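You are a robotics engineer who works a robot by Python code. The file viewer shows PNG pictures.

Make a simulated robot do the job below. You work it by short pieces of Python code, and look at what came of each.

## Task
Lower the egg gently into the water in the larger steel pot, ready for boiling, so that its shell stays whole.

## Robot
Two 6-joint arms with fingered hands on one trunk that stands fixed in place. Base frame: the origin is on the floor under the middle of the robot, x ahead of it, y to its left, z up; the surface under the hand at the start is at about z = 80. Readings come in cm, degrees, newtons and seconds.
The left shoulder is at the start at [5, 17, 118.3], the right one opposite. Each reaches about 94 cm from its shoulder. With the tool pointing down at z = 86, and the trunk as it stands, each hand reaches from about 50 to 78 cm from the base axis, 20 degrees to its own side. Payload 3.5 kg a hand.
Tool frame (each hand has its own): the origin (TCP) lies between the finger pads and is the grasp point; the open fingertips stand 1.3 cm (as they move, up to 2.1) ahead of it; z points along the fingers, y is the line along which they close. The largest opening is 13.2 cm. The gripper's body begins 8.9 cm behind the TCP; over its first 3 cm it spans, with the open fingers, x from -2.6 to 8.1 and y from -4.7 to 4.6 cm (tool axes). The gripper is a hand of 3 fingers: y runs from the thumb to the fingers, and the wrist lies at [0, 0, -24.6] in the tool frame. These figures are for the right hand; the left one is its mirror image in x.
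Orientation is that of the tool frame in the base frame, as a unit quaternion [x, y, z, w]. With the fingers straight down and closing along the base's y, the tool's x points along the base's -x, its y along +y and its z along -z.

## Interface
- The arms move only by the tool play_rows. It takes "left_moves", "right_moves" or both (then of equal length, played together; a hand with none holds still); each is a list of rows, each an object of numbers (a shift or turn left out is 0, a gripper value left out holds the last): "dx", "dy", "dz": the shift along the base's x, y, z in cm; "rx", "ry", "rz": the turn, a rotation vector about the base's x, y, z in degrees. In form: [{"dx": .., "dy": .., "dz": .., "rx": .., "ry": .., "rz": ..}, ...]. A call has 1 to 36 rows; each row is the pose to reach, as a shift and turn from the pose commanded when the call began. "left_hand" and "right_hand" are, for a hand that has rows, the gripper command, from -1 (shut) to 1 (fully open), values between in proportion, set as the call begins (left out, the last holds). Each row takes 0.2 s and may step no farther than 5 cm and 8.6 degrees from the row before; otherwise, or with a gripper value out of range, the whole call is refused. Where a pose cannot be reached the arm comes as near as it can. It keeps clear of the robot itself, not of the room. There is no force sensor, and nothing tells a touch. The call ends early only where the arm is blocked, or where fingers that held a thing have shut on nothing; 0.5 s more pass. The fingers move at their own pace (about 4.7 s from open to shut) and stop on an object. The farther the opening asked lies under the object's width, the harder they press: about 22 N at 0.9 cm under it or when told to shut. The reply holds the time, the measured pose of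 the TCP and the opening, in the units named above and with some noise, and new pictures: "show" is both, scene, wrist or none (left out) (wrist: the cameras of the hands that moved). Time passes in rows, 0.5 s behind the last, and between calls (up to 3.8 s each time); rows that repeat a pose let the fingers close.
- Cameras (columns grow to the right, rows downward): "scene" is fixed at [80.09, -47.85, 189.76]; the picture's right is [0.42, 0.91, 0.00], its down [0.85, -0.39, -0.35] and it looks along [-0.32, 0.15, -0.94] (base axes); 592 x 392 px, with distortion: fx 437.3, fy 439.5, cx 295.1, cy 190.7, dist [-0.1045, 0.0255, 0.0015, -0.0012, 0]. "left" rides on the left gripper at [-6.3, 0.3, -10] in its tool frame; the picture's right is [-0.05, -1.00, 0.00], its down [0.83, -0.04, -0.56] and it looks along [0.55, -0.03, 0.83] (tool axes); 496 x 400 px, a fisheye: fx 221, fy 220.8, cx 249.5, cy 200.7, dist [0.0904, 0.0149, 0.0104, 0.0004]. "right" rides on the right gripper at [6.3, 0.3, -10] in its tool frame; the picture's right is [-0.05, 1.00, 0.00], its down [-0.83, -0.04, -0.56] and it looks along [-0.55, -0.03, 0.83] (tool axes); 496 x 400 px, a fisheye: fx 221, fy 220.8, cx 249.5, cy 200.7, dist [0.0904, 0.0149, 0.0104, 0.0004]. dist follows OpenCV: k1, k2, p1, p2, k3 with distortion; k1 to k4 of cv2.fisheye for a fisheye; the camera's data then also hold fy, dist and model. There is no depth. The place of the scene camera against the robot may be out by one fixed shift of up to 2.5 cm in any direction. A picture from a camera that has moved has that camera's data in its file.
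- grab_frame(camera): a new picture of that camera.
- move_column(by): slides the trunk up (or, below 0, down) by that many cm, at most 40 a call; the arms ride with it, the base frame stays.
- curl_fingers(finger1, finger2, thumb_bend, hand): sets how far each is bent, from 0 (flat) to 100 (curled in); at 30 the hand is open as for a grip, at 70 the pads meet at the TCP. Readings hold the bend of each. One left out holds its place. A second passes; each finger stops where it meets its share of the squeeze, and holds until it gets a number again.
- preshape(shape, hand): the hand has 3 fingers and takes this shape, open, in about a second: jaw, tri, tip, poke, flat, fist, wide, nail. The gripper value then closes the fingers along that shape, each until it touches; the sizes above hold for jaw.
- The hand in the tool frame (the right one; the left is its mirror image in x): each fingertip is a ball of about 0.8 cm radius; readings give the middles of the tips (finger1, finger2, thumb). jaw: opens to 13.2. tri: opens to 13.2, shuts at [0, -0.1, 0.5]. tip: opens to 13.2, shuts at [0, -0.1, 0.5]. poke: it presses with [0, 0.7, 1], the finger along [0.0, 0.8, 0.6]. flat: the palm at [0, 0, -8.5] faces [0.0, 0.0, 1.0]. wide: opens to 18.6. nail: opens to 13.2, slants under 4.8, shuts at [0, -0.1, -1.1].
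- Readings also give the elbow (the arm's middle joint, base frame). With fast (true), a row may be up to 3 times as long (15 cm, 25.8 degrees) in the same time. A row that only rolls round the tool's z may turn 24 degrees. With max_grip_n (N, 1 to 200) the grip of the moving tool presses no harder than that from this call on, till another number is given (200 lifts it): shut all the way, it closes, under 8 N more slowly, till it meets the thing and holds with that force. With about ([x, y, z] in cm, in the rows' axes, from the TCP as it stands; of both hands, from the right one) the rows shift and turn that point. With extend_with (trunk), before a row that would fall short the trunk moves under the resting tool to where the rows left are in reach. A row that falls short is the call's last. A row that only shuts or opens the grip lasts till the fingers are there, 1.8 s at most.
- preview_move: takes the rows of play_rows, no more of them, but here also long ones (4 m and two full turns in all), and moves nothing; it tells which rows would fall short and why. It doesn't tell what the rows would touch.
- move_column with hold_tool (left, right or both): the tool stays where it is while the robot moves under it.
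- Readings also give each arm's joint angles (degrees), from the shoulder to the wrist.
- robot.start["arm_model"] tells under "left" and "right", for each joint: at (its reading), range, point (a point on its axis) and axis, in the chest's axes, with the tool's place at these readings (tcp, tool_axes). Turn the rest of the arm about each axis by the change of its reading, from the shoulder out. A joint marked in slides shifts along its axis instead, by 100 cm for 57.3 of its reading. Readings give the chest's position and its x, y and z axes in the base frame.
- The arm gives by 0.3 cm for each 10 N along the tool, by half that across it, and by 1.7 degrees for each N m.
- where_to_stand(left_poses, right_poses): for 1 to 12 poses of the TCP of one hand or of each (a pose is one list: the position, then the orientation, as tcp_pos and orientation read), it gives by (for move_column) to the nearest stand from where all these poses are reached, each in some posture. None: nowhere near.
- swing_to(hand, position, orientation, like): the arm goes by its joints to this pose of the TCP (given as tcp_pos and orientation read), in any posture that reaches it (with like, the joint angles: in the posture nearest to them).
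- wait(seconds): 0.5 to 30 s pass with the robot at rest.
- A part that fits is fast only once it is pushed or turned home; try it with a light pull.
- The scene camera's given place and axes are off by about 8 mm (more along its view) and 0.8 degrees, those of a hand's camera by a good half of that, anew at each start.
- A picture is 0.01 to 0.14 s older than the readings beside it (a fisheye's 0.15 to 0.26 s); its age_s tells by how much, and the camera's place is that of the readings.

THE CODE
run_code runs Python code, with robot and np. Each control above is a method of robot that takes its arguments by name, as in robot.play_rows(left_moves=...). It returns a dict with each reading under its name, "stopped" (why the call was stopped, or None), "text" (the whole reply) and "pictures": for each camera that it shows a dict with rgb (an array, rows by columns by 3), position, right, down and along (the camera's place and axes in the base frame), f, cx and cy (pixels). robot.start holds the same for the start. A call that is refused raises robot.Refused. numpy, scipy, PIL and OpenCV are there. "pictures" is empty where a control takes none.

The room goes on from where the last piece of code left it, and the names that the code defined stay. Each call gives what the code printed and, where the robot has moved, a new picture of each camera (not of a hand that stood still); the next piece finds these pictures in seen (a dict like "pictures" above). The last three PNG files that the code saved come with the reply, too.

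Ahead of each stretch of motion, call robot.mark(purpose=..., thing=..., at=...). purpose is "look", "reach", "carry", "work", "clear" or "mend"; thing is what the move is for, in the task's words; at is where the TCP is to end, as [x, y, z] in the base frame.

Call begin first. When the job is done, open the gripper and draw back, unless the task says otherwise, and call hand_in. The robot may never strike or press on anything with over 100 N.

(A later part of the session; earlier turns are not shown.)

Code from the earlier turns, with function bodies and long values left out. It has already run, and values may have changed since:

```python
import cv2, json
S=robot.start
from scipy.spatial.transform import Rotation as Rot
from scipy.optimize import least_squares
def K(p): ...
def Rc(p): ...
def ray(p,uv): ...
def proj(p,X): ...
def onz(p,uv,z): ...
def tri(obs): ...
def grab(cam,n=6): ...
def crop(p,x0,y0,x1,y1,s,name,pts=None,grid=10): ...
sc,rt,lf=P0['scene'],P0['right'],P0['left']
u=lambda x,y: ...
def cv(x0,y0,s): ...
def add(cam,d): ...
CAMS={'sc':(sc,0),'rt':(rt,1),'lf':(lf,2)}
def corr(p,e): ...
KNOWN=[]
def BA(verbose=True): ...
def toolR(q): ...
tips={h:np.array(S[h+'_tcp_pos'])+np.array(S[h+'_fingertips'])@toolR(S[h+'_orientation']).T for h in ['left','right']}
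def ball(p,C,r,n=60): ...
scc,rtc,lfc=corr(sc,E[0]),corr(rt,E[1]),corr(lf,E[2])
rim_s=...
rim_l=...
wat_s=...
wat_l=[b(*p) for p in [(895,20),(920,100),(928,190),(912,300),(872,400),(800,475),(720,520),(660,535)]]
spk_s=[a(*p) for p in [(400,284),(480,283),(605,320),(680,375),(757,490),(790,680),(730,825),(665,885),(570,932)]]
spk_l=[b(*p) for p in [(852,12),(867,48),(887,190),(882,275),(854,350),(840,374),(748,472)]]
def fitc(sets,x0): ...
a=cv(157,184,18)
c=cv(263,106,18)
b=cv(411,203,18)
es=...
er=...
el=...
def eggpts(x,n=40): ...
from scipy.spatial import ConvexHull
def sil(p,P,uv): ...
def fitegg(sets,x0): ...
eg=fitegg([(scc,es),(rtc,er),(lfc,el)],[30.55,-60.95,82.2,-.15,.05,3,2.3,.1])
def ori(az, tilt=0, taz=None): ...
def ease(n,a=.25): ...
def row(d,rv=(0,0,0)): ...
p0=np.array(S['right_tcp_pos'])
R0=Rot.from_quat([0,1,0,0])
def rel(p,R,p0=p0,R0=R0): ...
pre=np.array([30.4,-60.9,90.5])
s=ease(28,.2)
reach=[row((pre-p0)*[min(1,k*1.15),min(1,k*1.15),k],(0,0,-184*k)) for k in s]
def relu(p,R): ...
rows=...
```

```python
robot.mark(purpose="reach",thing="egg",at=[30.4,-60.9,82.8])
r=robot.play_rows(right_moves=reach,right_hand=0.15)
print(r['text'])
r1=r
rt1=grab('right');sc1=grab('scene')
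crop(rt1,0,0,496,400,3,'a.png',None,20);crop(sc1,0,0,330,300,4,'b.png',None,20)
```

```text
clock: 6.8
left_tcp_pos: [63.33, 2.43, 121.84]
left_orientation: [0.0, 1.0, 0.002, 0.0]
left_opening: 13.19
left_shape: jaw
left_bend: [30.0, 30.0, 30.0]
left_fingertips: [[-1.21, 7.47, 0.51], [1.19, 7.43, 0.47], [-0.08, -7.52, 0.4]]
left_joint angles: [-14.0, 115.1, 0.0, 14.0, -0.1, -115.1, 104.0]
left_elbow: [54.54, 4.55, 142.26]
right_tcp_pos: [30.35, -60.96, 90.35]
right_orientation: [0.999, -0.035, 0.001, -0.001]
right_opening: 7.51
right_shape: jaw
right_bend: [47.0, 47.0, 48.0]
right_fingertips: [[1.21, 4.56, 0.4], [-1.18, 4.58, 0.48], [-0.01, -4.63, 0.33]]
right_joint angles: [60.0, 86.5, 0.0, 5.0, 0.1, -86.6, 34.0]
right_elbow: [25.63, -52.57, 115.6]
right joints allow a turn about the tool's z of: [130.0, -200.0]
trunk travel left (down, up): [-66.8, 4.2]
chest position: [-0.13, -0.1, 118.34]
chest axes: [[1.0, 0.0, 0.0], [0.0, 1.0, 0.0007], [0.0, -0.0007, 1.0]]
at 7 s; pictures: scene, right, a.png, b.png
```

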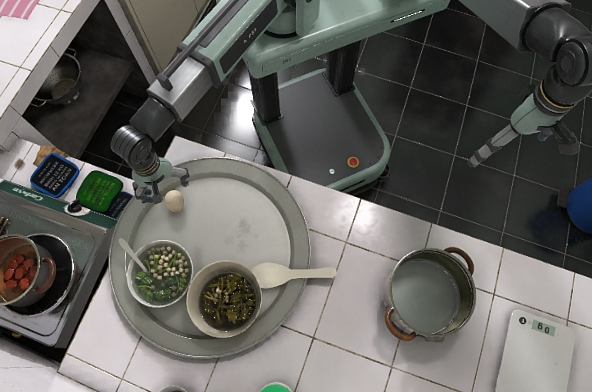

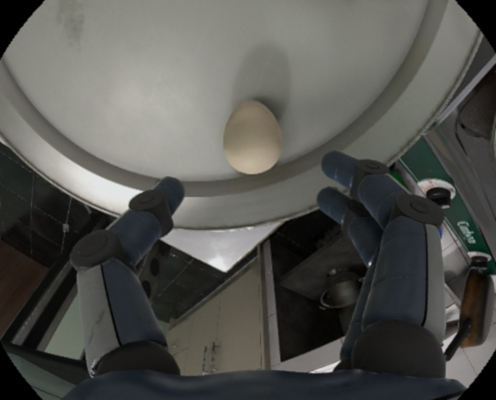

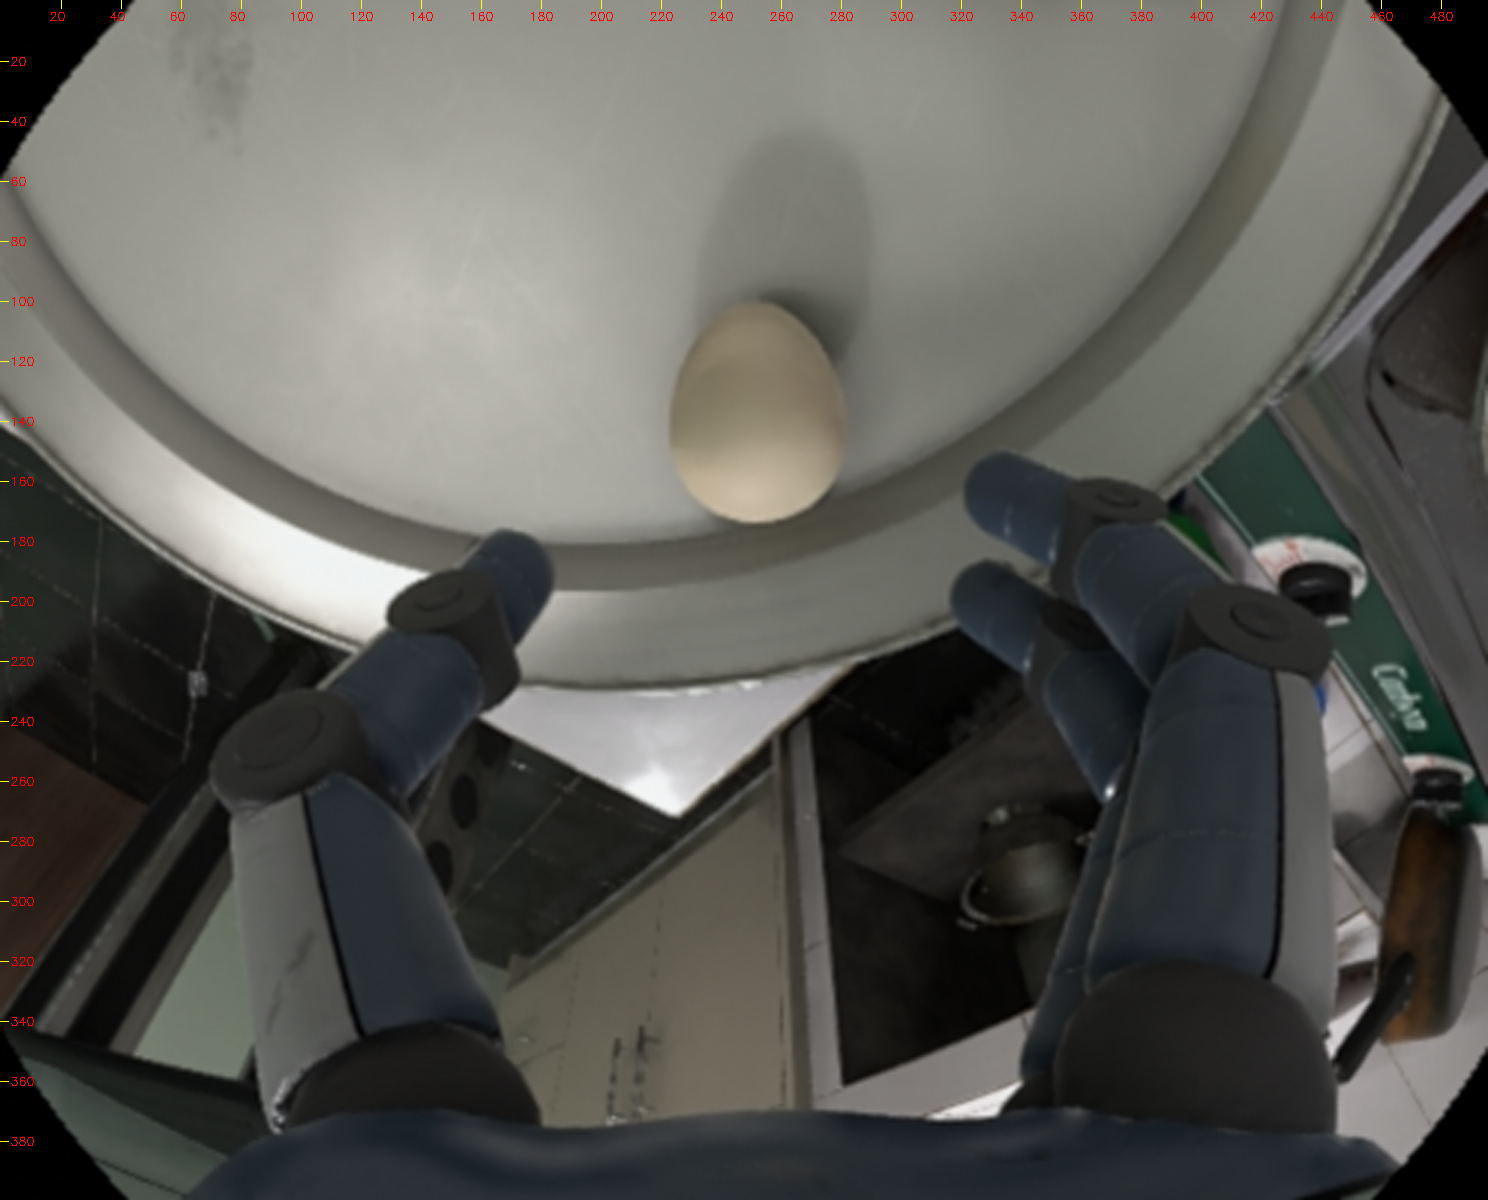

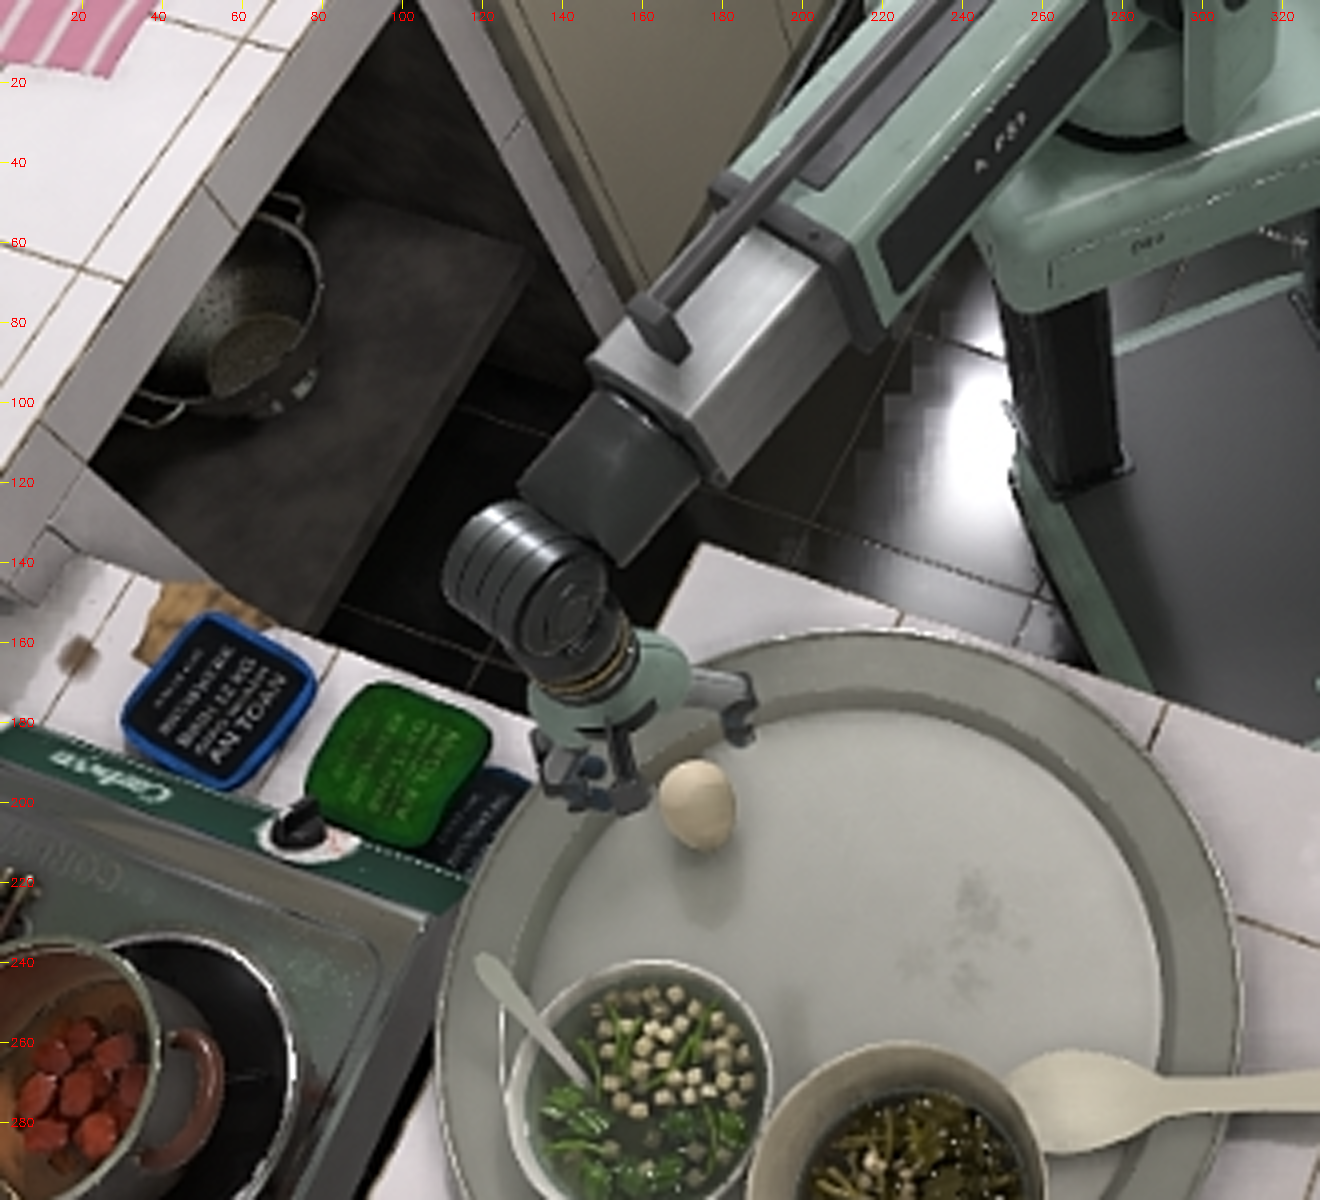

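```python
CAMS['rt1']=(rt1,1)
add('rt1',dict(corner=u(676,818),egg=u(757,414)))
tips1=np.array(r1['right_tcp_pos'])+np.array(r1['right_fingertips'])@toolR(r1['right_orientation']).T
E,X,zc=BA()
scc,rtc,lfc,rt1c=corr(sc,E[0]),corr(rt,E[1]),corr(lf,E[2]),corr(rt1,E[1])
def eggcontour(p,seed,thr=None):
    im=cv2.GaussianBlur(p['rgb'].astype(np.float32),(0,0),.6);w=(im[...,0]-im[...,2])/(im.sum(2)/3+1)
    W=cv2.resize(w,None,fx=4,fy=4,interpolation=cv2.INTER_CUBIC)
    m=(W>(thr or .2)).astype(np.uint8);n,l=cv2.connectedComponents(m);m=(l==l[int(seed[1]*4),int(seed[0]*4)]).astype(np.uint8)
    cs=max(cv2.findContours(m,cv2.RETR_EXTERNAL,cv2.CHAIN_APPROX_NONE)[0],key=len)[:,0]
    return (cs[::len(cs)//30]+.5)/4-.5
e1=eggcontour(rt1,(252,138),.18)
eg=fitegg([(scc,es),(rtc,er),(lfc,el),(rt1c,e1)],eg)
crop(rt1,120,80,400,240,6,'a.png',[(e1,(255,0,0))]+[(ball(rt1c,t,.8),(255,0,0)) for t in tips1]+[(ball(rt1,t,.8),(0,255,0)) for t in tips1],20)
def intool(p,uv,rd,x):
    R=toolR(rd['right_orientation']);o=(p['position']-rd['right_tcp_pos'])@R;d=ray(p,uv)[0]@R
    return (o+d*(x-o[0])/d[0]).round(2)
for nm,uv,x in [('f1 dip',u(1118,494),2.05),('f1 pip',u(1260,621),2.1),('f1 pip outer',u(1333,650),2.1),('th dip',u(437,595),.9),('th pip',u(284,733),1.),('th pip outer',u(212,770),1.)]:
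    print(nm,intool(rt1c,uv,r1,x))
for nm,uv,x in [('f1 dip',u(1203,499),2.05),('f1 pip',u(1266,620),2.1),('f1 pip outer',u(1337,650),2.1),('th dip',u(333,602),.9),('th pip',u(305,725),1.),('th pip outer',u(235,760),1.)]:
    print('open',nm,intool(rtc,uv,S,x))
```

```text
[[ 0.07 -1.64 -1.03 -0.03  0.22 -0.13]
 [-0.11  0.13  0.47  0.13 -0.19 -0.33]
 [ 0.02  0.25  0.04  0.34  0.   -0.16]]
z 79.70861152054763 0.36092463121108204 cost 16.74356019380055
E1 [ 22.03 -43.26  79.71] [0.13 0.13 0.36] [('sc', [0.1, -0.0]), ('rt', [-0.1, -0.0])]
E2 [ 36.02 -29.1   79.7 ] [0.15 0.18 0.36] [('sc', [0.2, -0.5]), ('lf', [0.7, -0.3]), ('rt', [0.1, -0.0])]
E3 [ 50.16 -14.93  79.71] [0.19 0.22 0.36] [('sc', [-0.1, 0.0]), ('lf', [-0.1, -0.0])]
E4 [64.3  -0.79 79.71] [0.24 0.28 0.36] [('sc', [-0.2, -0.5]), ('lf', [0.1, -0.4])]
E5 [78.48 13.34 79.72] [0.31 0.36 0.36] [('sc', [-0.4, 0.3]), ('lf', [-0.3, 0.1])]
T13 [ 67.   -88.46  79.72] [0.18 0.2  0.37] [('sc', [-0.3, 0.2]), ('rt', [0.4, -0.3])]
T31 [ 59.23 -24.1   79.71] [0.18 0.2  0.36] [('sc', [-0.0, -0.1]), ('lf', [0.0, -0.1])]
T32 [ 77.17 -42.09  79.7 ] [0.2  0.19 0.36] [('sc', [-0.1, 0.1]), ('lf', [-0.1, 0.2]), ('rt', [0.1, 0.5])]
T42 [ 91.46 -27.97  79.7 ] [0.28 0.25 0.37] [('sc', [0.1, -0.3]), ('rt', [-0.4, 0.4])]
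corner [ 10.55 -54.53  79.72] [0.16 0.1  0.36] [('sc', [-0.1, 0.0]), ('rt', [0.0, -0.1]), ('rt1', [-0.1, -0.2])]
egg [ 30.6  -60.93  82.33] [0.06 0.06 0.41] [('sc', [0.3, 0.2]), ('lf', [-0.1, 0.3]), ('rt', [-0.1, 0.1]), ('rt1', [0.0, 0.1])]
estop [20.25  5.54 25.66] [0.36 0.44 0.76] [('sc', [0.1, 0.0]), ('lf', [0.0, 0.1]), ('rt', [-0.0, 0.0])]
led [20.3  -4.4  25.17] [0.33 0.39 0.76] [('sc', [0.3, 0.0]), ('lf', [0.2, 0.0]), ('rt', [-0.0, -0.1])]
paddle [ 65.71 -30.52  83.56] [0.18 0.19 0.39] [('sc', [0.1, 0.2]), ('lf', [-0.0, 0.2])]
spoon [ 37.53 -75.34  89.61] [0.09 0.1  0.39] [('sc', [-0.3, -0.2]), ('lf', [-0.1, -0.3]), ('rt', [0.1, 0.1])]
stain [ 47.83 -44.85  79.89] [0.13 0.13 0.38] [('sc', [0.3, 0.5]), ('lf', [0.1, 0.5]), ('rt', [-0.0, -0.1])]
[]
[ 30.1  -61.12  83.07   0.39  -1.12   3.85   2.22  -0.65] [ 22.4 -64.1] 1.7398156758315362
f1 dip [ 2.05  5.12 -1.66]
f1 pip [ 2.1   5.23 -4.89]
f1 pip outer [ 2.1   5.79 -5.46]
th dip [ 0.9  -5.06 -1.65]
th pip [ 1.   -5.91 -4.78]
th pip outer [ 1.   -6.62 -5.43]
open f1 dip [ 2.05  6.77 -1.66]
open f1 pip [ 2.1   5.61 -4.72]
open f1 pip outer [ 2.1   6.14 -5.31]
open th dip [ 0.9  -6.79 -1.44]
open th pip [ 1.   -5.47 -4.44]
open th pip outer [ 1.   -6.18 -5.06]
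at 7 s; pictures: a.png
```

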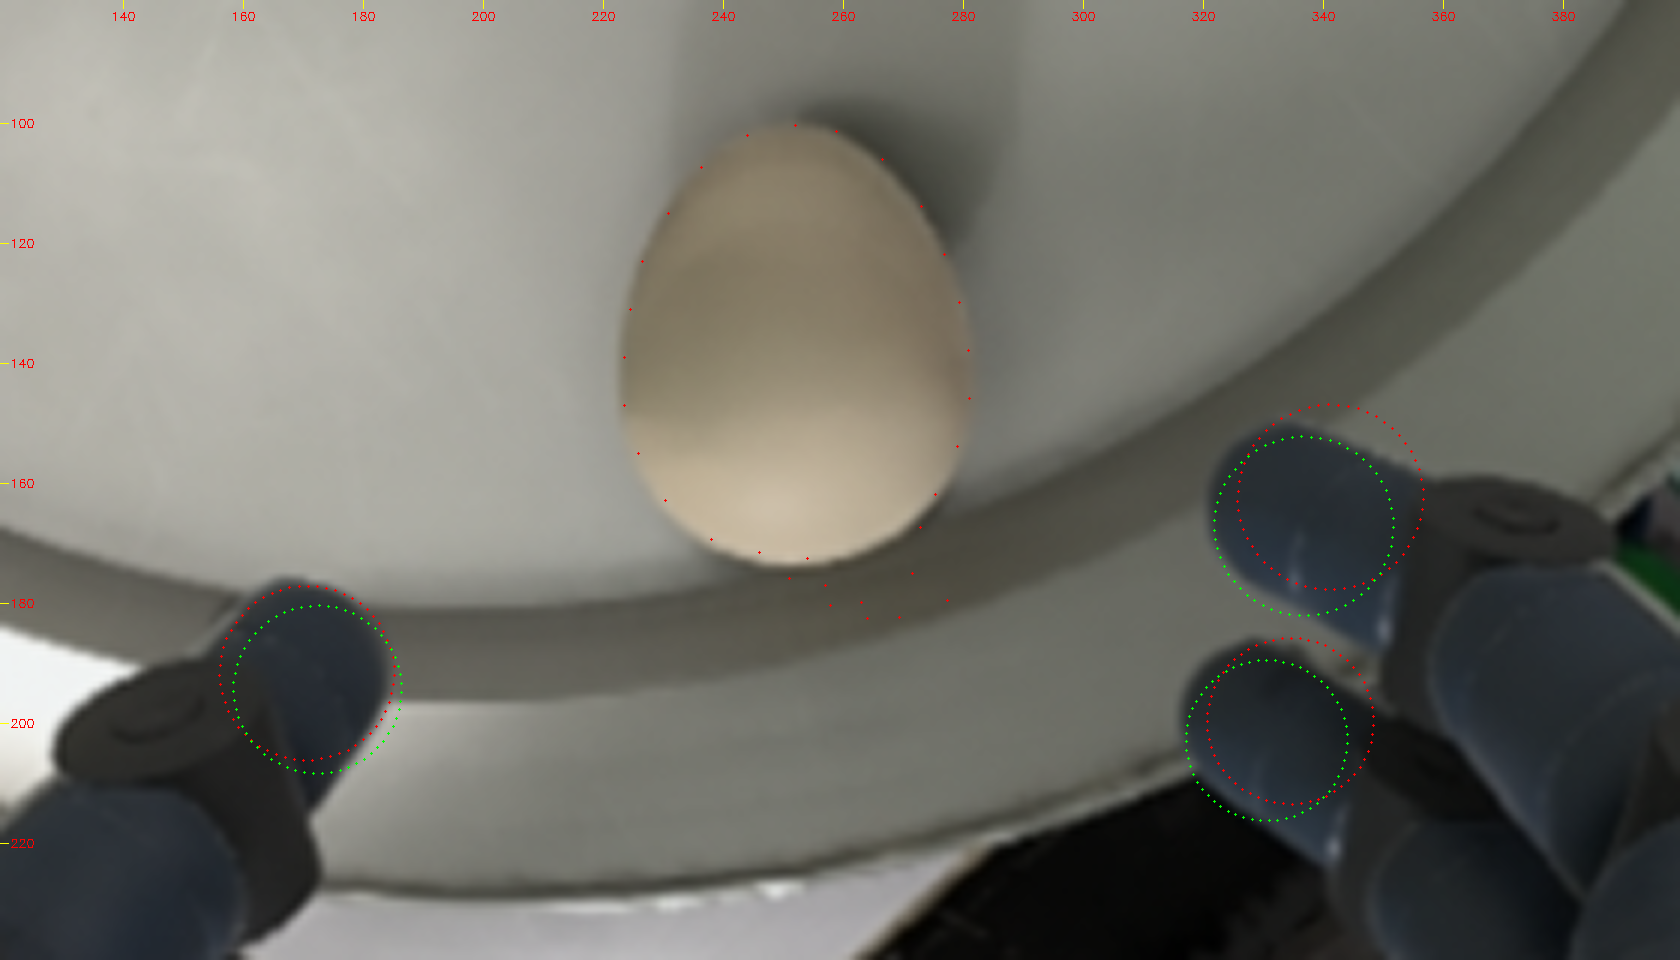

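```python
KNOWN[:]=[('rt1',tips1[0],np.array([336.5,165.3]),1.2),('rt1',tips1[1],np.array([329.7,200.]),1.2),('rt1',tips1[2],np.array([170.5,190.]),1.2),
('rt',tips['right'][0],np.array([381.5,163.5]),1.5),('rt',tips['right'][1],np.array([372.5,197.5]),1.5),('rt',tips['right'][2],np.array([127.5,193.]),3),
('lf',tips['left'][0],np.array([120.5,165.5]),1.5),('lf',tips['left'][1],np.array([130,199.5]),1.5),('lf',tips['left'][2],np.array([371.3,192.5]),1.5),
('sc',tips['left'][0],np.array([542,136.3]),.8),('sc',tips['left'][2],np.array([473,161.7]),1.),('sc',tips['right'][1],np.array([128.8,122.3]),.8),('sc',tips['right'][2],np.array([56.3,146.5]),1.)]
E,X,zc=BA()
scc,rtc,lfc,rt1c=corr(sc,E[0]),corr(rt,E[1]),corr(lf,E[2]),corr(rt1,E[1])
d=cv(120,80,6)
e1=[d(*p) for p in [(795,120),(840,132),(885,160),(922,205),(948,255),(965,320),(971,385),(963,448),(935,505),(880,548),(795,567),(720,551),(660,505),(630,450),(619,385),(626,310),(642,258),(666,208),(700,164),(745,131)]]
eg=fitegg([(scc,es),(rtc,er),(lfc,el),(rt1c,e1)],[30.7,-60.9,82.2,-.07,-.4,3.1,2.45,.12])
EP=eggpts(eg,80);print('bottom',EP[:,2].min(),'top',EP[:,2].max())
yv=ori(-4).as_matrix()[:,1];print('widest',EP[(EP@yv).argmax()],EP[(EP@yv).argmin()])
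print('rim',fitc([(scc,rim_s),(lfc,rim_l)],[78,-12,90,10]))
print('water',fitc([(scc,wat_s),(lfc,wat_l)],[78,-12,84,10]))
print('spark',fitc([(scc,spk_s),(lfc,spk_l)],[78,-12,84,10]))
print(rt1['position'], np.array(r1['right_tcp_pos'])+toolR(r1['right_orientation'])@[6.3,.3,-10])
```

```text
[[ 0.33 -1.72 -1.39  0.01  0.32 -0.17]
 [ 0.    0.17  0.2   0.18 -0.02 -0.25]
 [-0.09  0.12 -0.14  0.4  -0.   -0.23]]
z 79.7752626343999 0.158884365578529 cost 27.88464467478398
E1 [ 21.98 -43.24  79.78] [0.11 0.1  0.16] [('sc', [0.1, -0.1]), ('rt', [-0.1, 0.0])]
E2 [ 36.02 -29.06  79.75] [0.12 0.11 0.16] [('sc', [0.1, -0.6]), ('lf', [0.7, -0.2]), ('rt', [0.1, 0.1])]
E3 [ 50.25 -14.85  79.78] [0.12 0.11 0.16] [('sc', [-0.1, 0.1]), ('lf', [-0.1, 0.0])]
E4 [64.43 -0.71 79.77] [0.13 0.12 0.17] [('sc', [-0.1, -0.4]), ('lf', [0.1, -0.4])]
E5 [78.63 13.42 79.79] [0.15 0.16 0.17] [('sc', [-0.4, 0.4]), ('lf', [-0.4, 0.1])]
T13 [ 67.11 -88.61  79.79] [0.13 0.14 0.17] [('sc', [-0.3, 0.2]), ('rt', [0.5, -0.5])]
T31 [ 59.33 -24.04  79.77] [0.11 0.11 0.16] [('sc', [0.0, -0.0]), ('lf', [0.0, -0.0])]
T32 [ 77.3  -42.07  79.76] [0.1  0.12 0.17] [('sc', [-0.1, 0.0]), ('lf', [-0.1, 0.2]), ('rt', [0.1, 0.5])]
T42 [ 91.62 -27.93  79.77] [0.14 0.15 0.17] [('sc', [0.1, -0.3]), ('rt', [-0.4, 0.5])]
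corner [ 10.45 -54.53  79.8 ] [0.13 0.07 0.16] [('sc', [-0.1, -0.2]), ('rt', [-0.0, -0.2]), ('rt1', [-0.0, -0.4])]
egg [ 30.61 -60.98  82.34] [0.06 0.04 0.21] [('sc', [0.3, 0.4]), ('lf', [-0.2, 0.1]), ('rt', [-0.4, 0.3]), ('rt1', [-0.1, 0.2])]
estop [20.21  5.6  25.38] [0.3  0.28 0.57] [('sc', [0.1, 0.1]), ('lf', [0.1, 0.0]), ('rt', [0.0, -0.1])]
led [20.25 -4.38 24.92] [0.29 0.25 0.57] [('sc', [0.3, 0.0]), ('lf', [0.3, -0.1]), ('rt', [0.0, -0.2])]
paddle [ 65.83 -30.47  83.62] [0.1  0.12 0.23] [('sc', [0.1, 0.2]), ('lf', [-0.0, 0.2])]
spoon [ 37.54 -75.4   89.7 ] [0.08 0.08 0.19] [('sc', [-0.2, -0.2]), ('lf', [-0.1, -0.3]), ('rt', [0.0, 0.1])]
stain [ 47.87 -44.84  79.93] [0.1  0.1  0.19] [('sc', [0.3, 0.4]), ('lf', [-0.0, 0.6]), ('rt', [-0.1, -0.1])]
[ 1.1 -2.4  1.6 -0.8  0.5  0.8 -1.1 -0.3 -0.6  1.4 -1.7  1.3 -0.2 -0.6
 -0.1  0.1  0.2 -0.  -0.5 -0.   0.4 -0.3  0.1  0.1 -0.4  0.3]
[ 30.74 -61.    82.43  -0.11  -0.49   3.14   2.43   0.15] [ -6.2 -28.3] 0.2804166721778254
bottom 79.97166948182944 top 85.1883887560237
widest [ 30.2042614  -63.41039585  82.57585856] [ 30.49177023 -58.5065976   82.6505246 ]
rim (array([ 80.04, -13.38,  90.93,   9.95]), np.float64(0.095))
water (array([ 79.92, -13.35,  82.58,   9.45]), np.float64(0.103))
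spark (array([ 80.07, -13.32,  81.09,   9.13]), np.float64(0.073))
[ 36.59 -61.57 100.44] [ 36.59284988 -61.71947071 100.36149487]
at 7 s; pictures: none, as the robot has not moved
```

```python
robot.mark(purpose="reach",thing="egg",at=[30.4,-60.95,82.85])
r=robot.play_rows(right_moves=[row(np.array([0.05,-0.05,-7.55])*k,(0,0,-1*k)) for k in ease(8,.4)])
print(r['text']);r2=r
rt2=grab('right');rt2c=corr(rt2,E[1])
h=proj(rt2c,EP);h=h[ConvexHull(h).vertices]
crop(rt2,100,100,420,300,5,'a.png',[(h,(255,0,0))],20)
```

```text
clock: 8.7
left_tcp_pos: [63.33, 2.43, 121.84]
left_orientation: [0.0, 1.0, 0.002, 0.0]
left_opening: 13.19
left_shape: jaw
left_bend: [30.0, 30.0, 30.0]
left_fingertips: [[-1.21, 7.47, 0.51], [1.19, 7.43, 0.47], [-0.08, -7.52, 0.4]]
left_joint angles: [-14.0, 115.1, 0.0, 14.0, 0.0, -115.1, 104.0]
left_elbow: [54.54, 4.55, 142.26]
right_tcp_pos: [30.46, -60.9, 83.1]
right_orientation: [0.999, -0.043, -0.003, 0.001]
right_opening: 7.51
right_shape: jaw
right_bend: [47.0, 47.0, 48.0]
right_fingertips: [[1.21, 4.56, 0.4], [-1.18, 4.58, 0.48], [-0.01, -4.63, 0.33]]
right_joint angles: [59.7, 78.2, 0.0, 5.6, -0.3, -78.3, 35.3]
right_elbow: [25.71, -52.38, 110.03]
right joints allow a turn about the tool's z of: [130.0, -200.0]
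trunk travel left (down, up): [-66.8, 4.2]
chest position: [-0.13, -0.1, 118.34]
chest axes: [[1.0, 0.0, 0.0], [0.0, 1.0, 0.0007], [0.0, -0.0007, 1.0]]
at 9 s; pictures: scene, right, a.png
```

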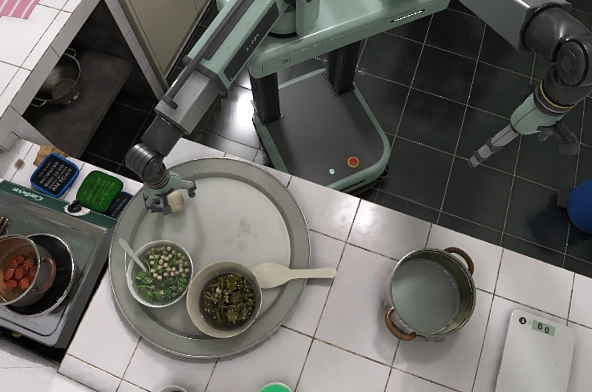

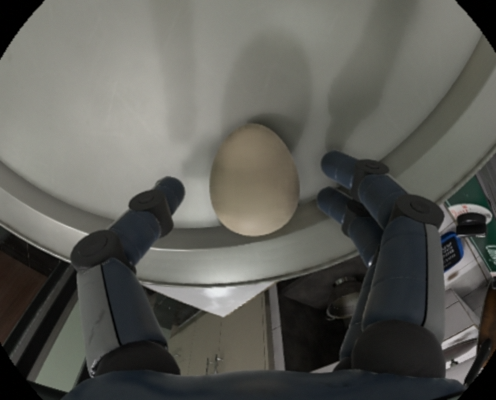

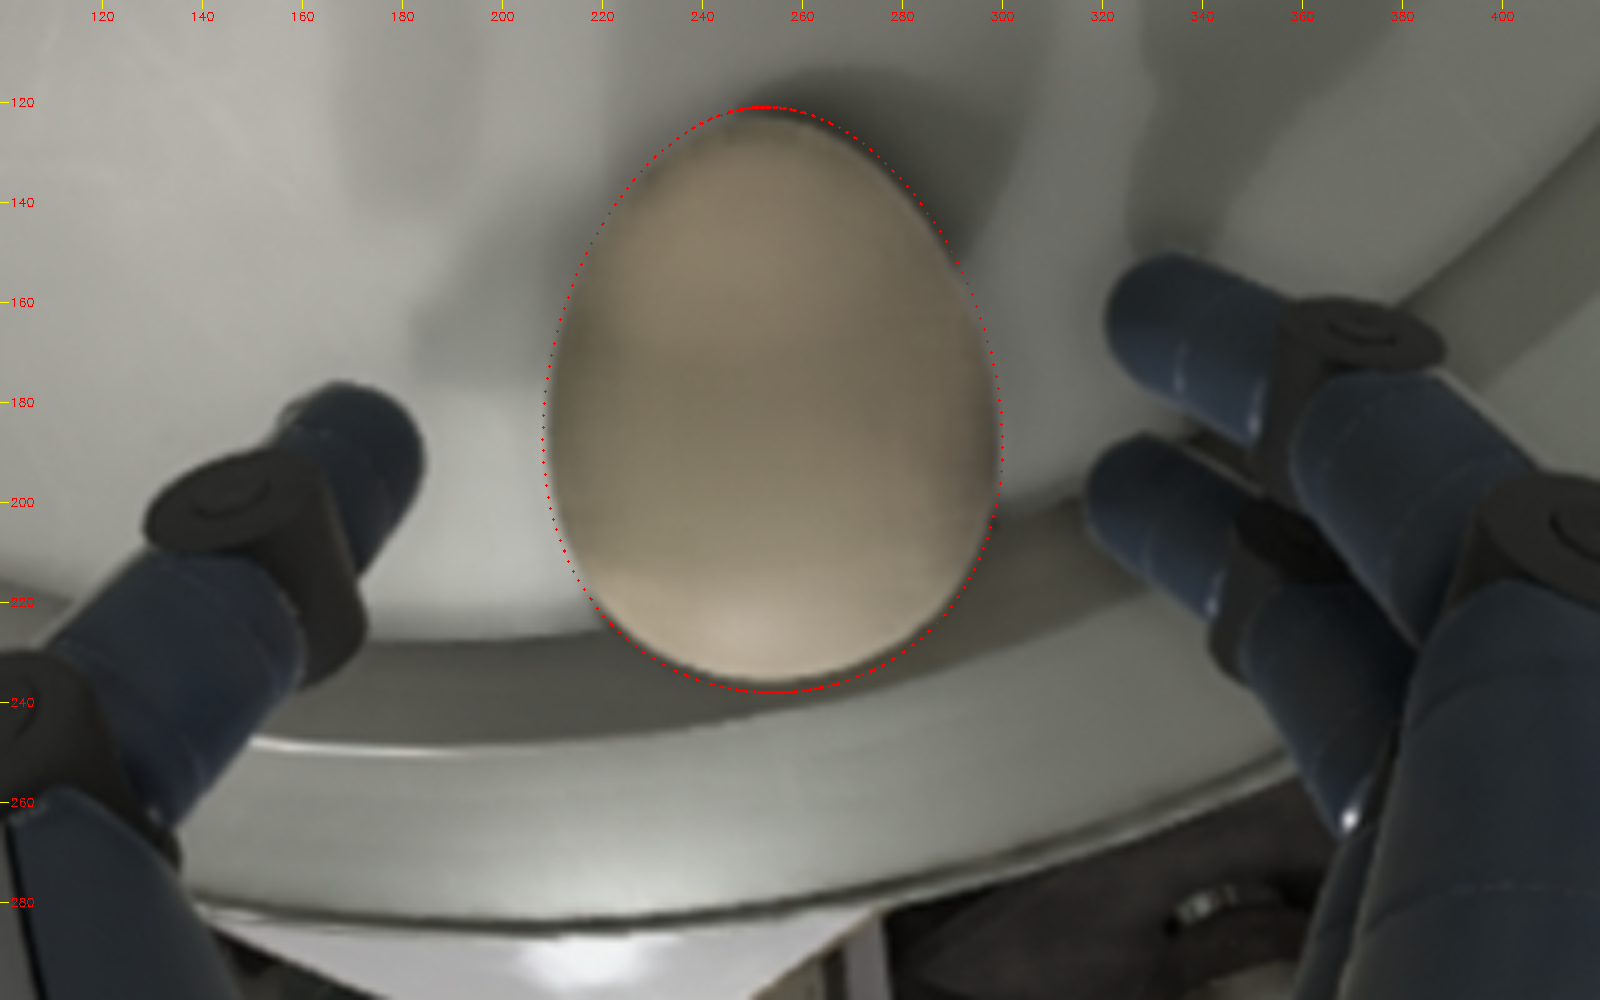

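```python
d=cv(100,100,5)
e2=[d(*p) for p in [(765,117),(830,134),(890,183),(942,260),(980,350),(997,440),(991,520),(960,595),(890,655),(775,681),(680,660),(610,612),(568,535),(550,440),(560,335),(595,240),(650,168),(710,128)]]
CAMS['rt2']=(rt2,1);add('rt2',dict(corner=np.array([223.5,317.])))
eg=fitegg([(scc,es),(rtc,er),(lfc,el),(rt1c,e1),(rt2c,e2)],eg)
EP=eggpts(eg,80);print('bottom',EP[:,2].min(),'top',EP[:,2].max())
yv=ori(-5).as_matrix()[:,1];print('widest',EP[(EP@yv).argmax()],EP[(EP@yv).argmin()])
g=robot.grab_frame(camera='right');print(g.keys(),g['text'],rt2['position'])
```

```text
[ 3.069e+01 -6.100e+01  8.245e+01 -7.000e-02 -2.700e-01  3.060e+00
  2.410e+00  1.600e-01] [ -3.9 -15.3] 0.48173856727804615
bottom 80.08361629778575 top 85.03605099248313
widest [ 30.00117006 -63.39107801  82.59005097] [ 30.461603   -58.53692535  82.60470663]
dict_keys(['stopped', 'text', 'taken', 'pictures']) taken [ 36.71 -61.58  92.97]
at 9 s; pictures: none, as the robot has not moved
```

```python
robot.mark(purpose="reach",thing="egg",at=[30.35,-60.95,82.75])
r=robot.play_rows(right_moves=[row([-.08,-.05,-.25])]*8,right_hand=-1,max_grip_n=5)
print(r['text']);r3=r
rt3=grab('right');rt3c=corr(rt3,E[1])
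h=proj(rt3c,EP);h=h[ConvexHull(h).vertices]
crop(rt3,100,100,420,300,5,'a.png',[(h,(255,0,0))],20);print(rt3['position'])
```

```text
clock: 10.8
left_tcp_pos: [63.33, 2.43, 121.84]
left_orientation: [0.0, 1.0, 0.002, 0.0]
left_opening: 13.19
left_shape: jaw
left_bend: [30.0, 30.0, 30.0]
left_fingertips: [[-1.21, 7.47, 0.51], [1.19, 7.43, 0.47], [-0.08, -7.52, 0.4]]
left_joint angles: [-14.0, 115.1, 0.0, 14.0, -0.1, -115.1, 104.0]
left_elbow: [54.54, 4.55, 142.26]
right_tcp_pos: [30.33, -60.96, 82.68]
right_orientation: [0.999, -0.043, -0.002, 0.001]
right_opening: 4.24
right_shape: jaw
right_bend: [57.0, 57.0, 58.0]
right_fingertips: [[1.18, 2.87, 0.56], [-1.2, 2.92, 0.49], [0.01, -2.96, 0.43]]
right_joint angles: [59.8, 77.9, 0.0, 5.7, -0.3, -78.0, 35.2]
right_elbow: [25.75, -52.25, 109.58]
right joints allow a turn about the tool's z of: [130.0, -200.0]
trunk travel left (down, up): [-66.8, 4.2]
chest position: [-0.13, -0.1, 118.34]
chest axes: [[1.0, 0.0, 0.0], [0.0, 1.0, 0.0007], [0.0, -0.0007, 1.0]]
[ 36.64 -61.68  92.72]
at 11 s; pictures: scene, right, a.png
```

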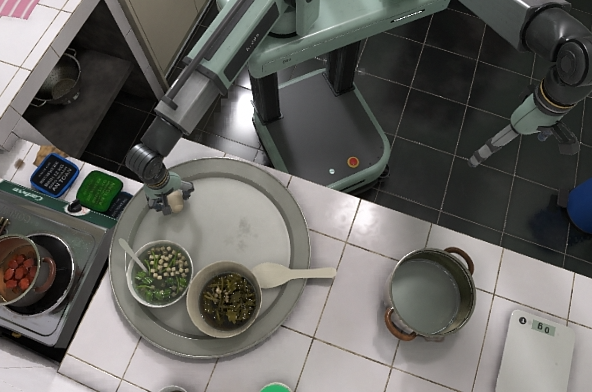

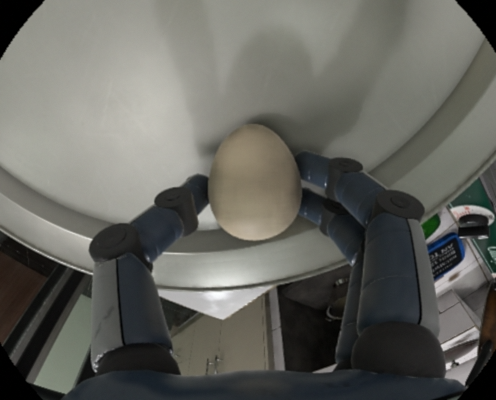

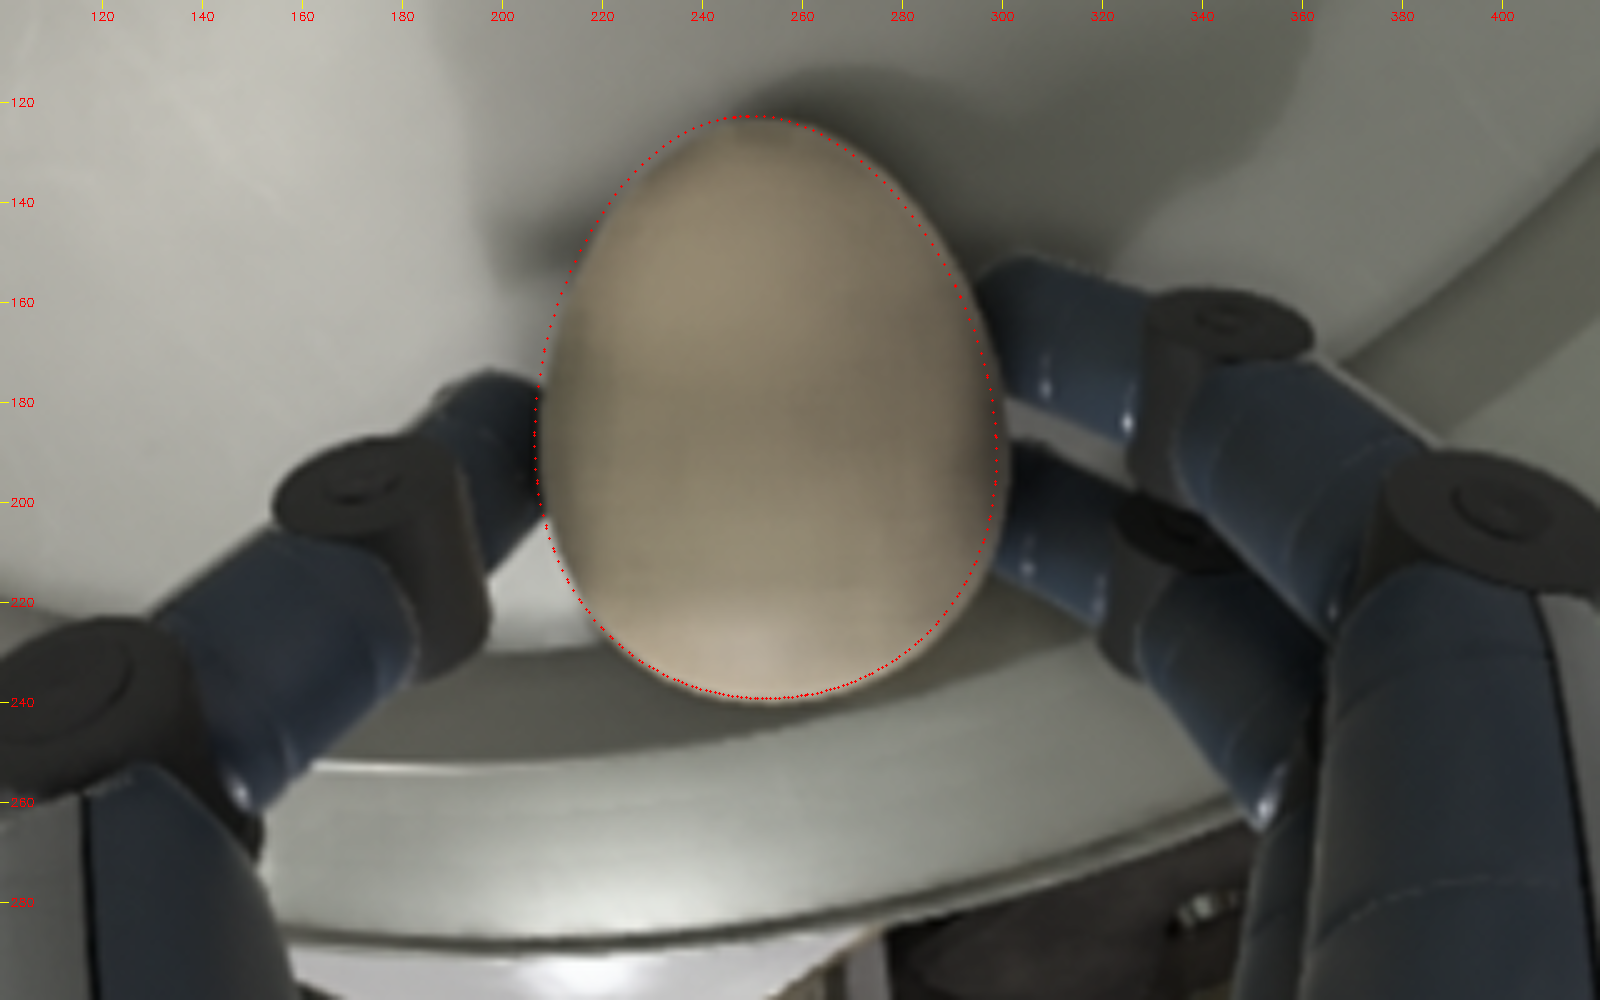

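```python
robot.mark(purpose="carry",thing="egg",at=[80,-13.4,83.0])
r=robot.play_rows(right_moves=[row(np.array([0.3,0.3,4.0])*k) for k in ease(6,.45)])
print(r['text']);r4=r
rt4=grab('right');rt4c=corr(rt4,E[1])
crop(rt4,100,100,420,300,5,'a.png',[(h,(255,0,0))],20);print(rt4['position'])
```

```text
clock: 12.6
left_tcp_pos: [63.34, 2.42, 121.84]
left_orientation: [0.0, 1.0, 0.002, 0.0]
left_opening: 13.19
left_shape: jaw
left_bend: [30.0, 30.0, 30.0]
left_fingertips: [[-1.21, 7.47, 0.51], [1.19, 7.43, 0.47], [-0.08, -7.52, 0.4]]
left_joint angles: [-14.0, 115.1, 0.0, 14.0, -0.1, -115.1, 104.0]
left_elbow: [54.54, 4.55, 142.26]
right_tcp_pos: [30.63, -60.74, 86.85]
right_orientation: [0.999, -0.043, -0.002, 0.001]
right_opening: 4.24
right_shape: jaw
right_bend: [57.0, 57.0, 58.0]
right_fingertips: [[1.18, 2.87, 0.56], [-1.2, 2.92, 0.49], [0.01, -2.96, 0.43]]
right_joint angles: [59.4, 82.3, 0.0, 5.2, -0.3, -82.4, 35.6]
right_elbow: [25.83, -51.89, 112.99]
right joints allow a turn about the tool's z of: [130.0, -200.0]
trunk travel left (down, up): [-66.8, 4.2]
chest position: [-0.13, -0.1, 118.33]
chest axes: [[1.0, 0.0, 0.0], [0.0, 1.0, 0.0007], [0.0, -0.0007, 1.0]]
[ 36.91 -61.55  96.72]
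at 13 s; pictures: scene, right, a.png
```

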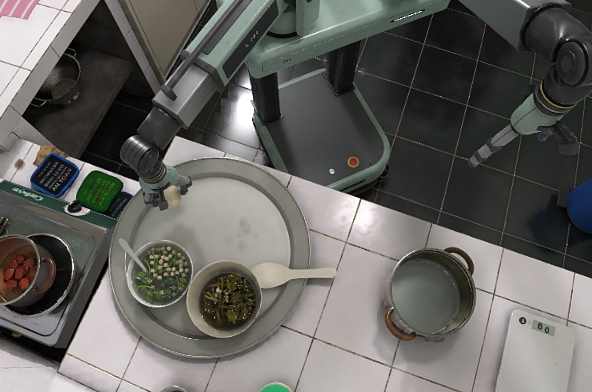

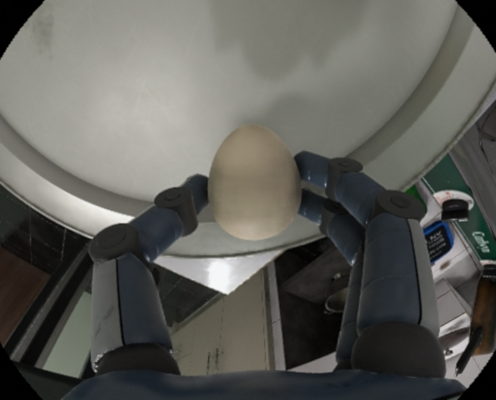

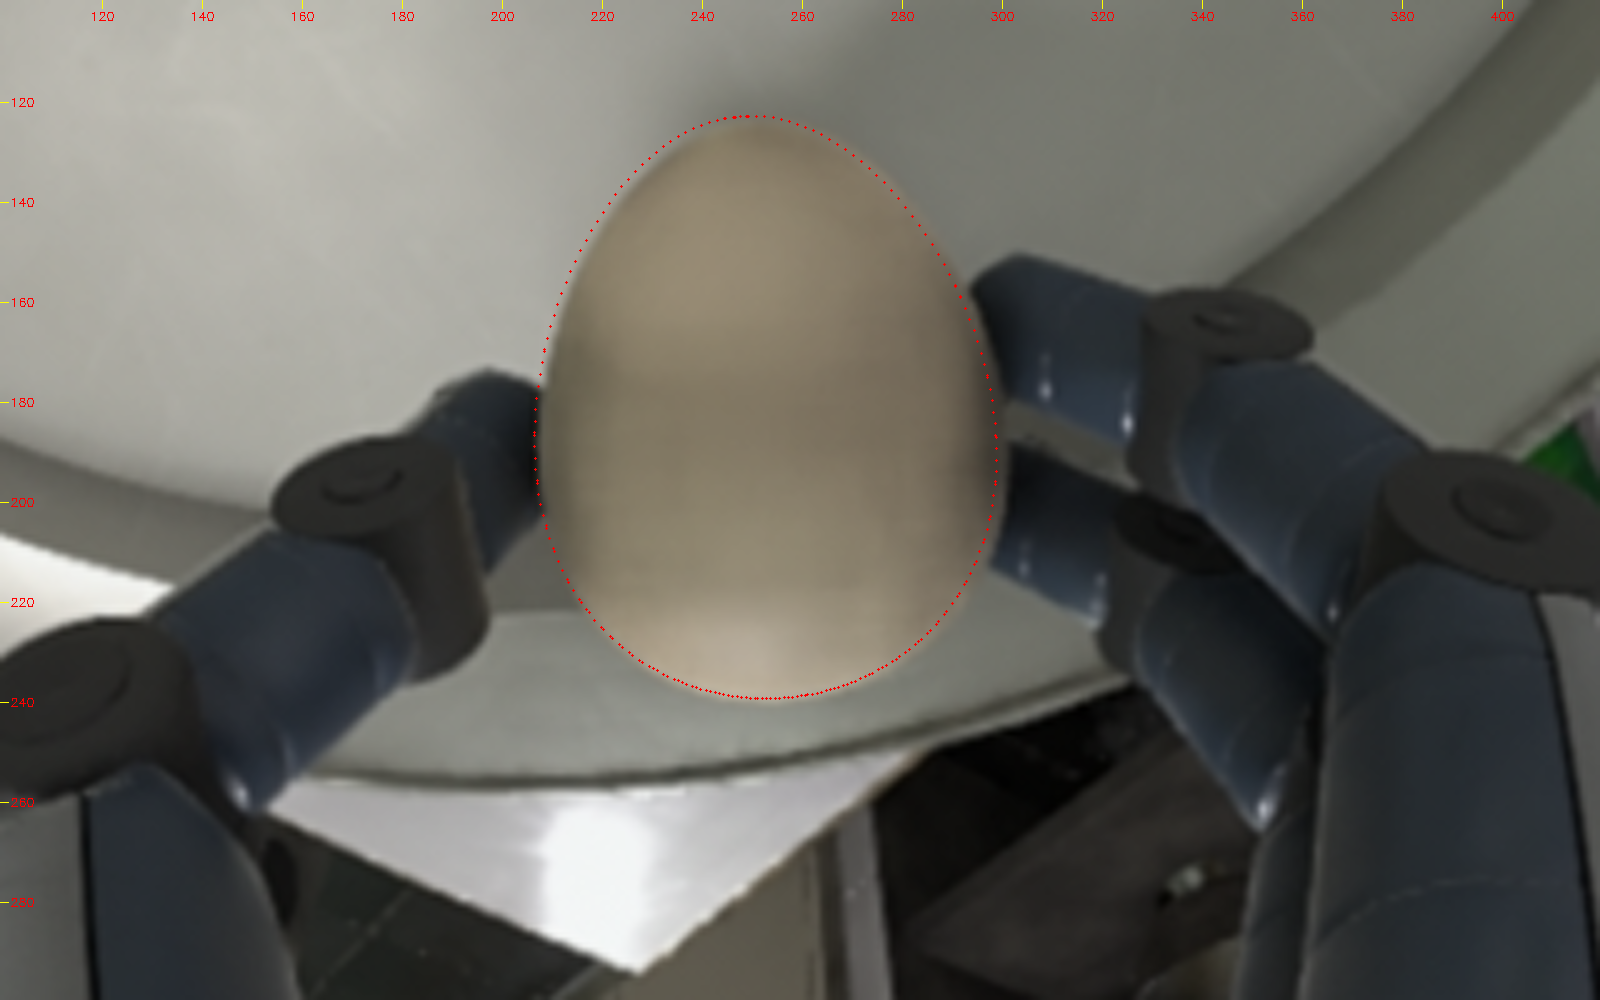

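```python
pc=np.array([30.67,-60.72,86.7]);Rcur=ori(-5)
sh=np.array([4.88,-17.0]);above=np.array([78.0,-13.5,96.3]);Rab=ori(2.8,26)
w0=pc[:2]-sh;w1=(above-24.6*Rab.as_matrix()[:,2])[:2]-sh
a0,a1=np.arctan2(w0[1],w0[0]),np.arctan2(w1[1],w1[0]);n0,n1=np.linalg.norm(w0),np.linalg.norm(w1)
carry=[];path=[]
for k in ease(28,.3):
    R=ori(-5+7.8*k,26*k);aa=a0+(a1-a0)*k;n=n0+(n1-n0)*k**2.5
    p=np.r_[sh+n*np.array([np.cos(aa),np.sin(aa)])+24.6*R.as_matrix()[:2,2],pc[2]+(above[2]-pc[2])*(1-(1-k)**4)+1.0*np.sin(np.pi*k**2)]
    path.append(p);carry.append(rel(p,R,pc,Rcur))
path=np.array(path);print(path.round(1)[::2]);print(np.linalg.norm(np.diff(path,axis=0),axis=1).max())
print(robot.preview_move(right_moves=carry)['text'])
```

```text
[[ 30.9 -60.6  86.9]
 [ 32.8 -59.7  88.1]
 [ 36.3 -57.8  90. ]
 [ 40.8 -55.1  92.1]
 [ 45.6 -51.8  93.8]
 [ 50.3 -48.2  95.1]
 [ 54.7 -44.3  96.1]
 [ 59.  -40.1  96.7]
 [ 63.2 -35.5  97.1]
 [ 67.2 -30.6  97.2]
 [ 71.  -25.4  97.1]
 [ 74.3 -20.2  96.9]
 [ 76.6 -16.1  96.5]
 [ 77.8 -13.8  96.3]]
3.2541578010252903
every row is in reach
right fingertips at the last pose, as now bent (base frame): [[79.5, -16.3, 96.4], [77.3, -16.4, 95.4], [78.0, -10.4, 96.0]]
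at 13 s; pictures: scene
```

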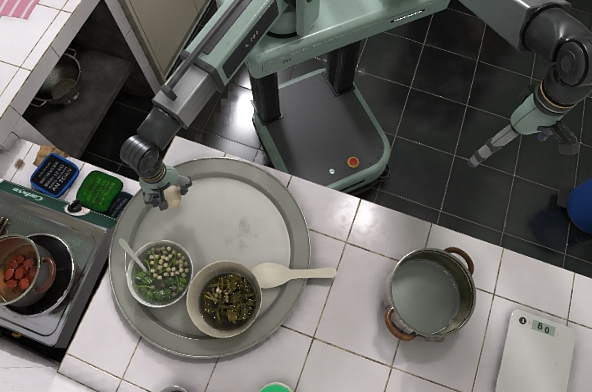

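```python
robot.mark(purpose="carry",thing="egg",at=[80,-13.4,83.0])
r=robot.play_rows(right_moves=carry)
print(r['text']);r5=r
rt5=grab('right');rt5c=corr(rt5,E[1]);sc5=grab('scene');lf5=grab('left');lf5c=corr(lf5,E[2])
def circ(c,n=120):
    t=np.linspace(0,2*np.pi,n);return np.c_[c[0]+c[3]*np.cos(t),c[1]+c[3]*np.sin(t),np.full(n,c[2])]
RIM=[80.04,-13.38,90.93,9.95];WAT=[80.0,-13.36,82.58,9.45]
crop(rt5,0,0,496,400,3,'a.png',[(h,(255,0,0)),(proj(rt5c,circ(RIM)),(0,255,0)),(proj(rt5c,circ(WAT)),(0,255,255))],20)
crop(lf5,200,0,450,200,5,'b.png',None,20);crop(sc5,340,80,592,360,4,'c.png',None,20);print(rt5['position'])
```

```text
clock: 18.6
left_tcp_pos: [63.37, 2.42, 121.87]
left_orientation: [0.0, 1.0, 0.002, 0.0]
left_opening: 13.19
left_shape: jaw
left_bend: [30.0, 30.0, 30.0]
left_fingertips: [[-1.21, 7.47, 0.51], [1.19, 7.43, 0.47], [-0.08, -7.52, 0.4]]
left_joint angles: [-14.0, 115.1, 0.0, 14.0, -0.1, -115.1, 104.0]
left_elbow: [54.54, 4.55, 142.26]
right_tcp_pos: [78.14, -13.37, 96.32]
right_orientation: [0.974, 0.023, 0.226, -0.006]
right_opening: 4.24
right_shape: jaw
right_bend: [57.0, 57.0, 58.0]
right_fingertips: [[1.18, 2.87, 0.56], [-1.2, 2.92, 0.49], [0.01, -2.96, 0.43]]
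right_joint angles: [-2.8, 90.2, 0.0, 11.6, 0.0, -64.1, 90.1]
right_elbow: [56.95, -14.09, 118.33]
right joints allow a turn about the tool's z of: [80.0, -260.0]
trunk travel left (down, up): [-66.8, 4.2]
chest position: [0.1, -0.01, 118.18]
chest axes: [[1.0, 0.0, -0.0004], [0.0, 1.0, 0.0001], [0.0004, -0.0001, 1.0]]
[ 79.26 -13.64 108.11]
at 19 s; pictures: scene, right, a.png, b.png, c.png
```

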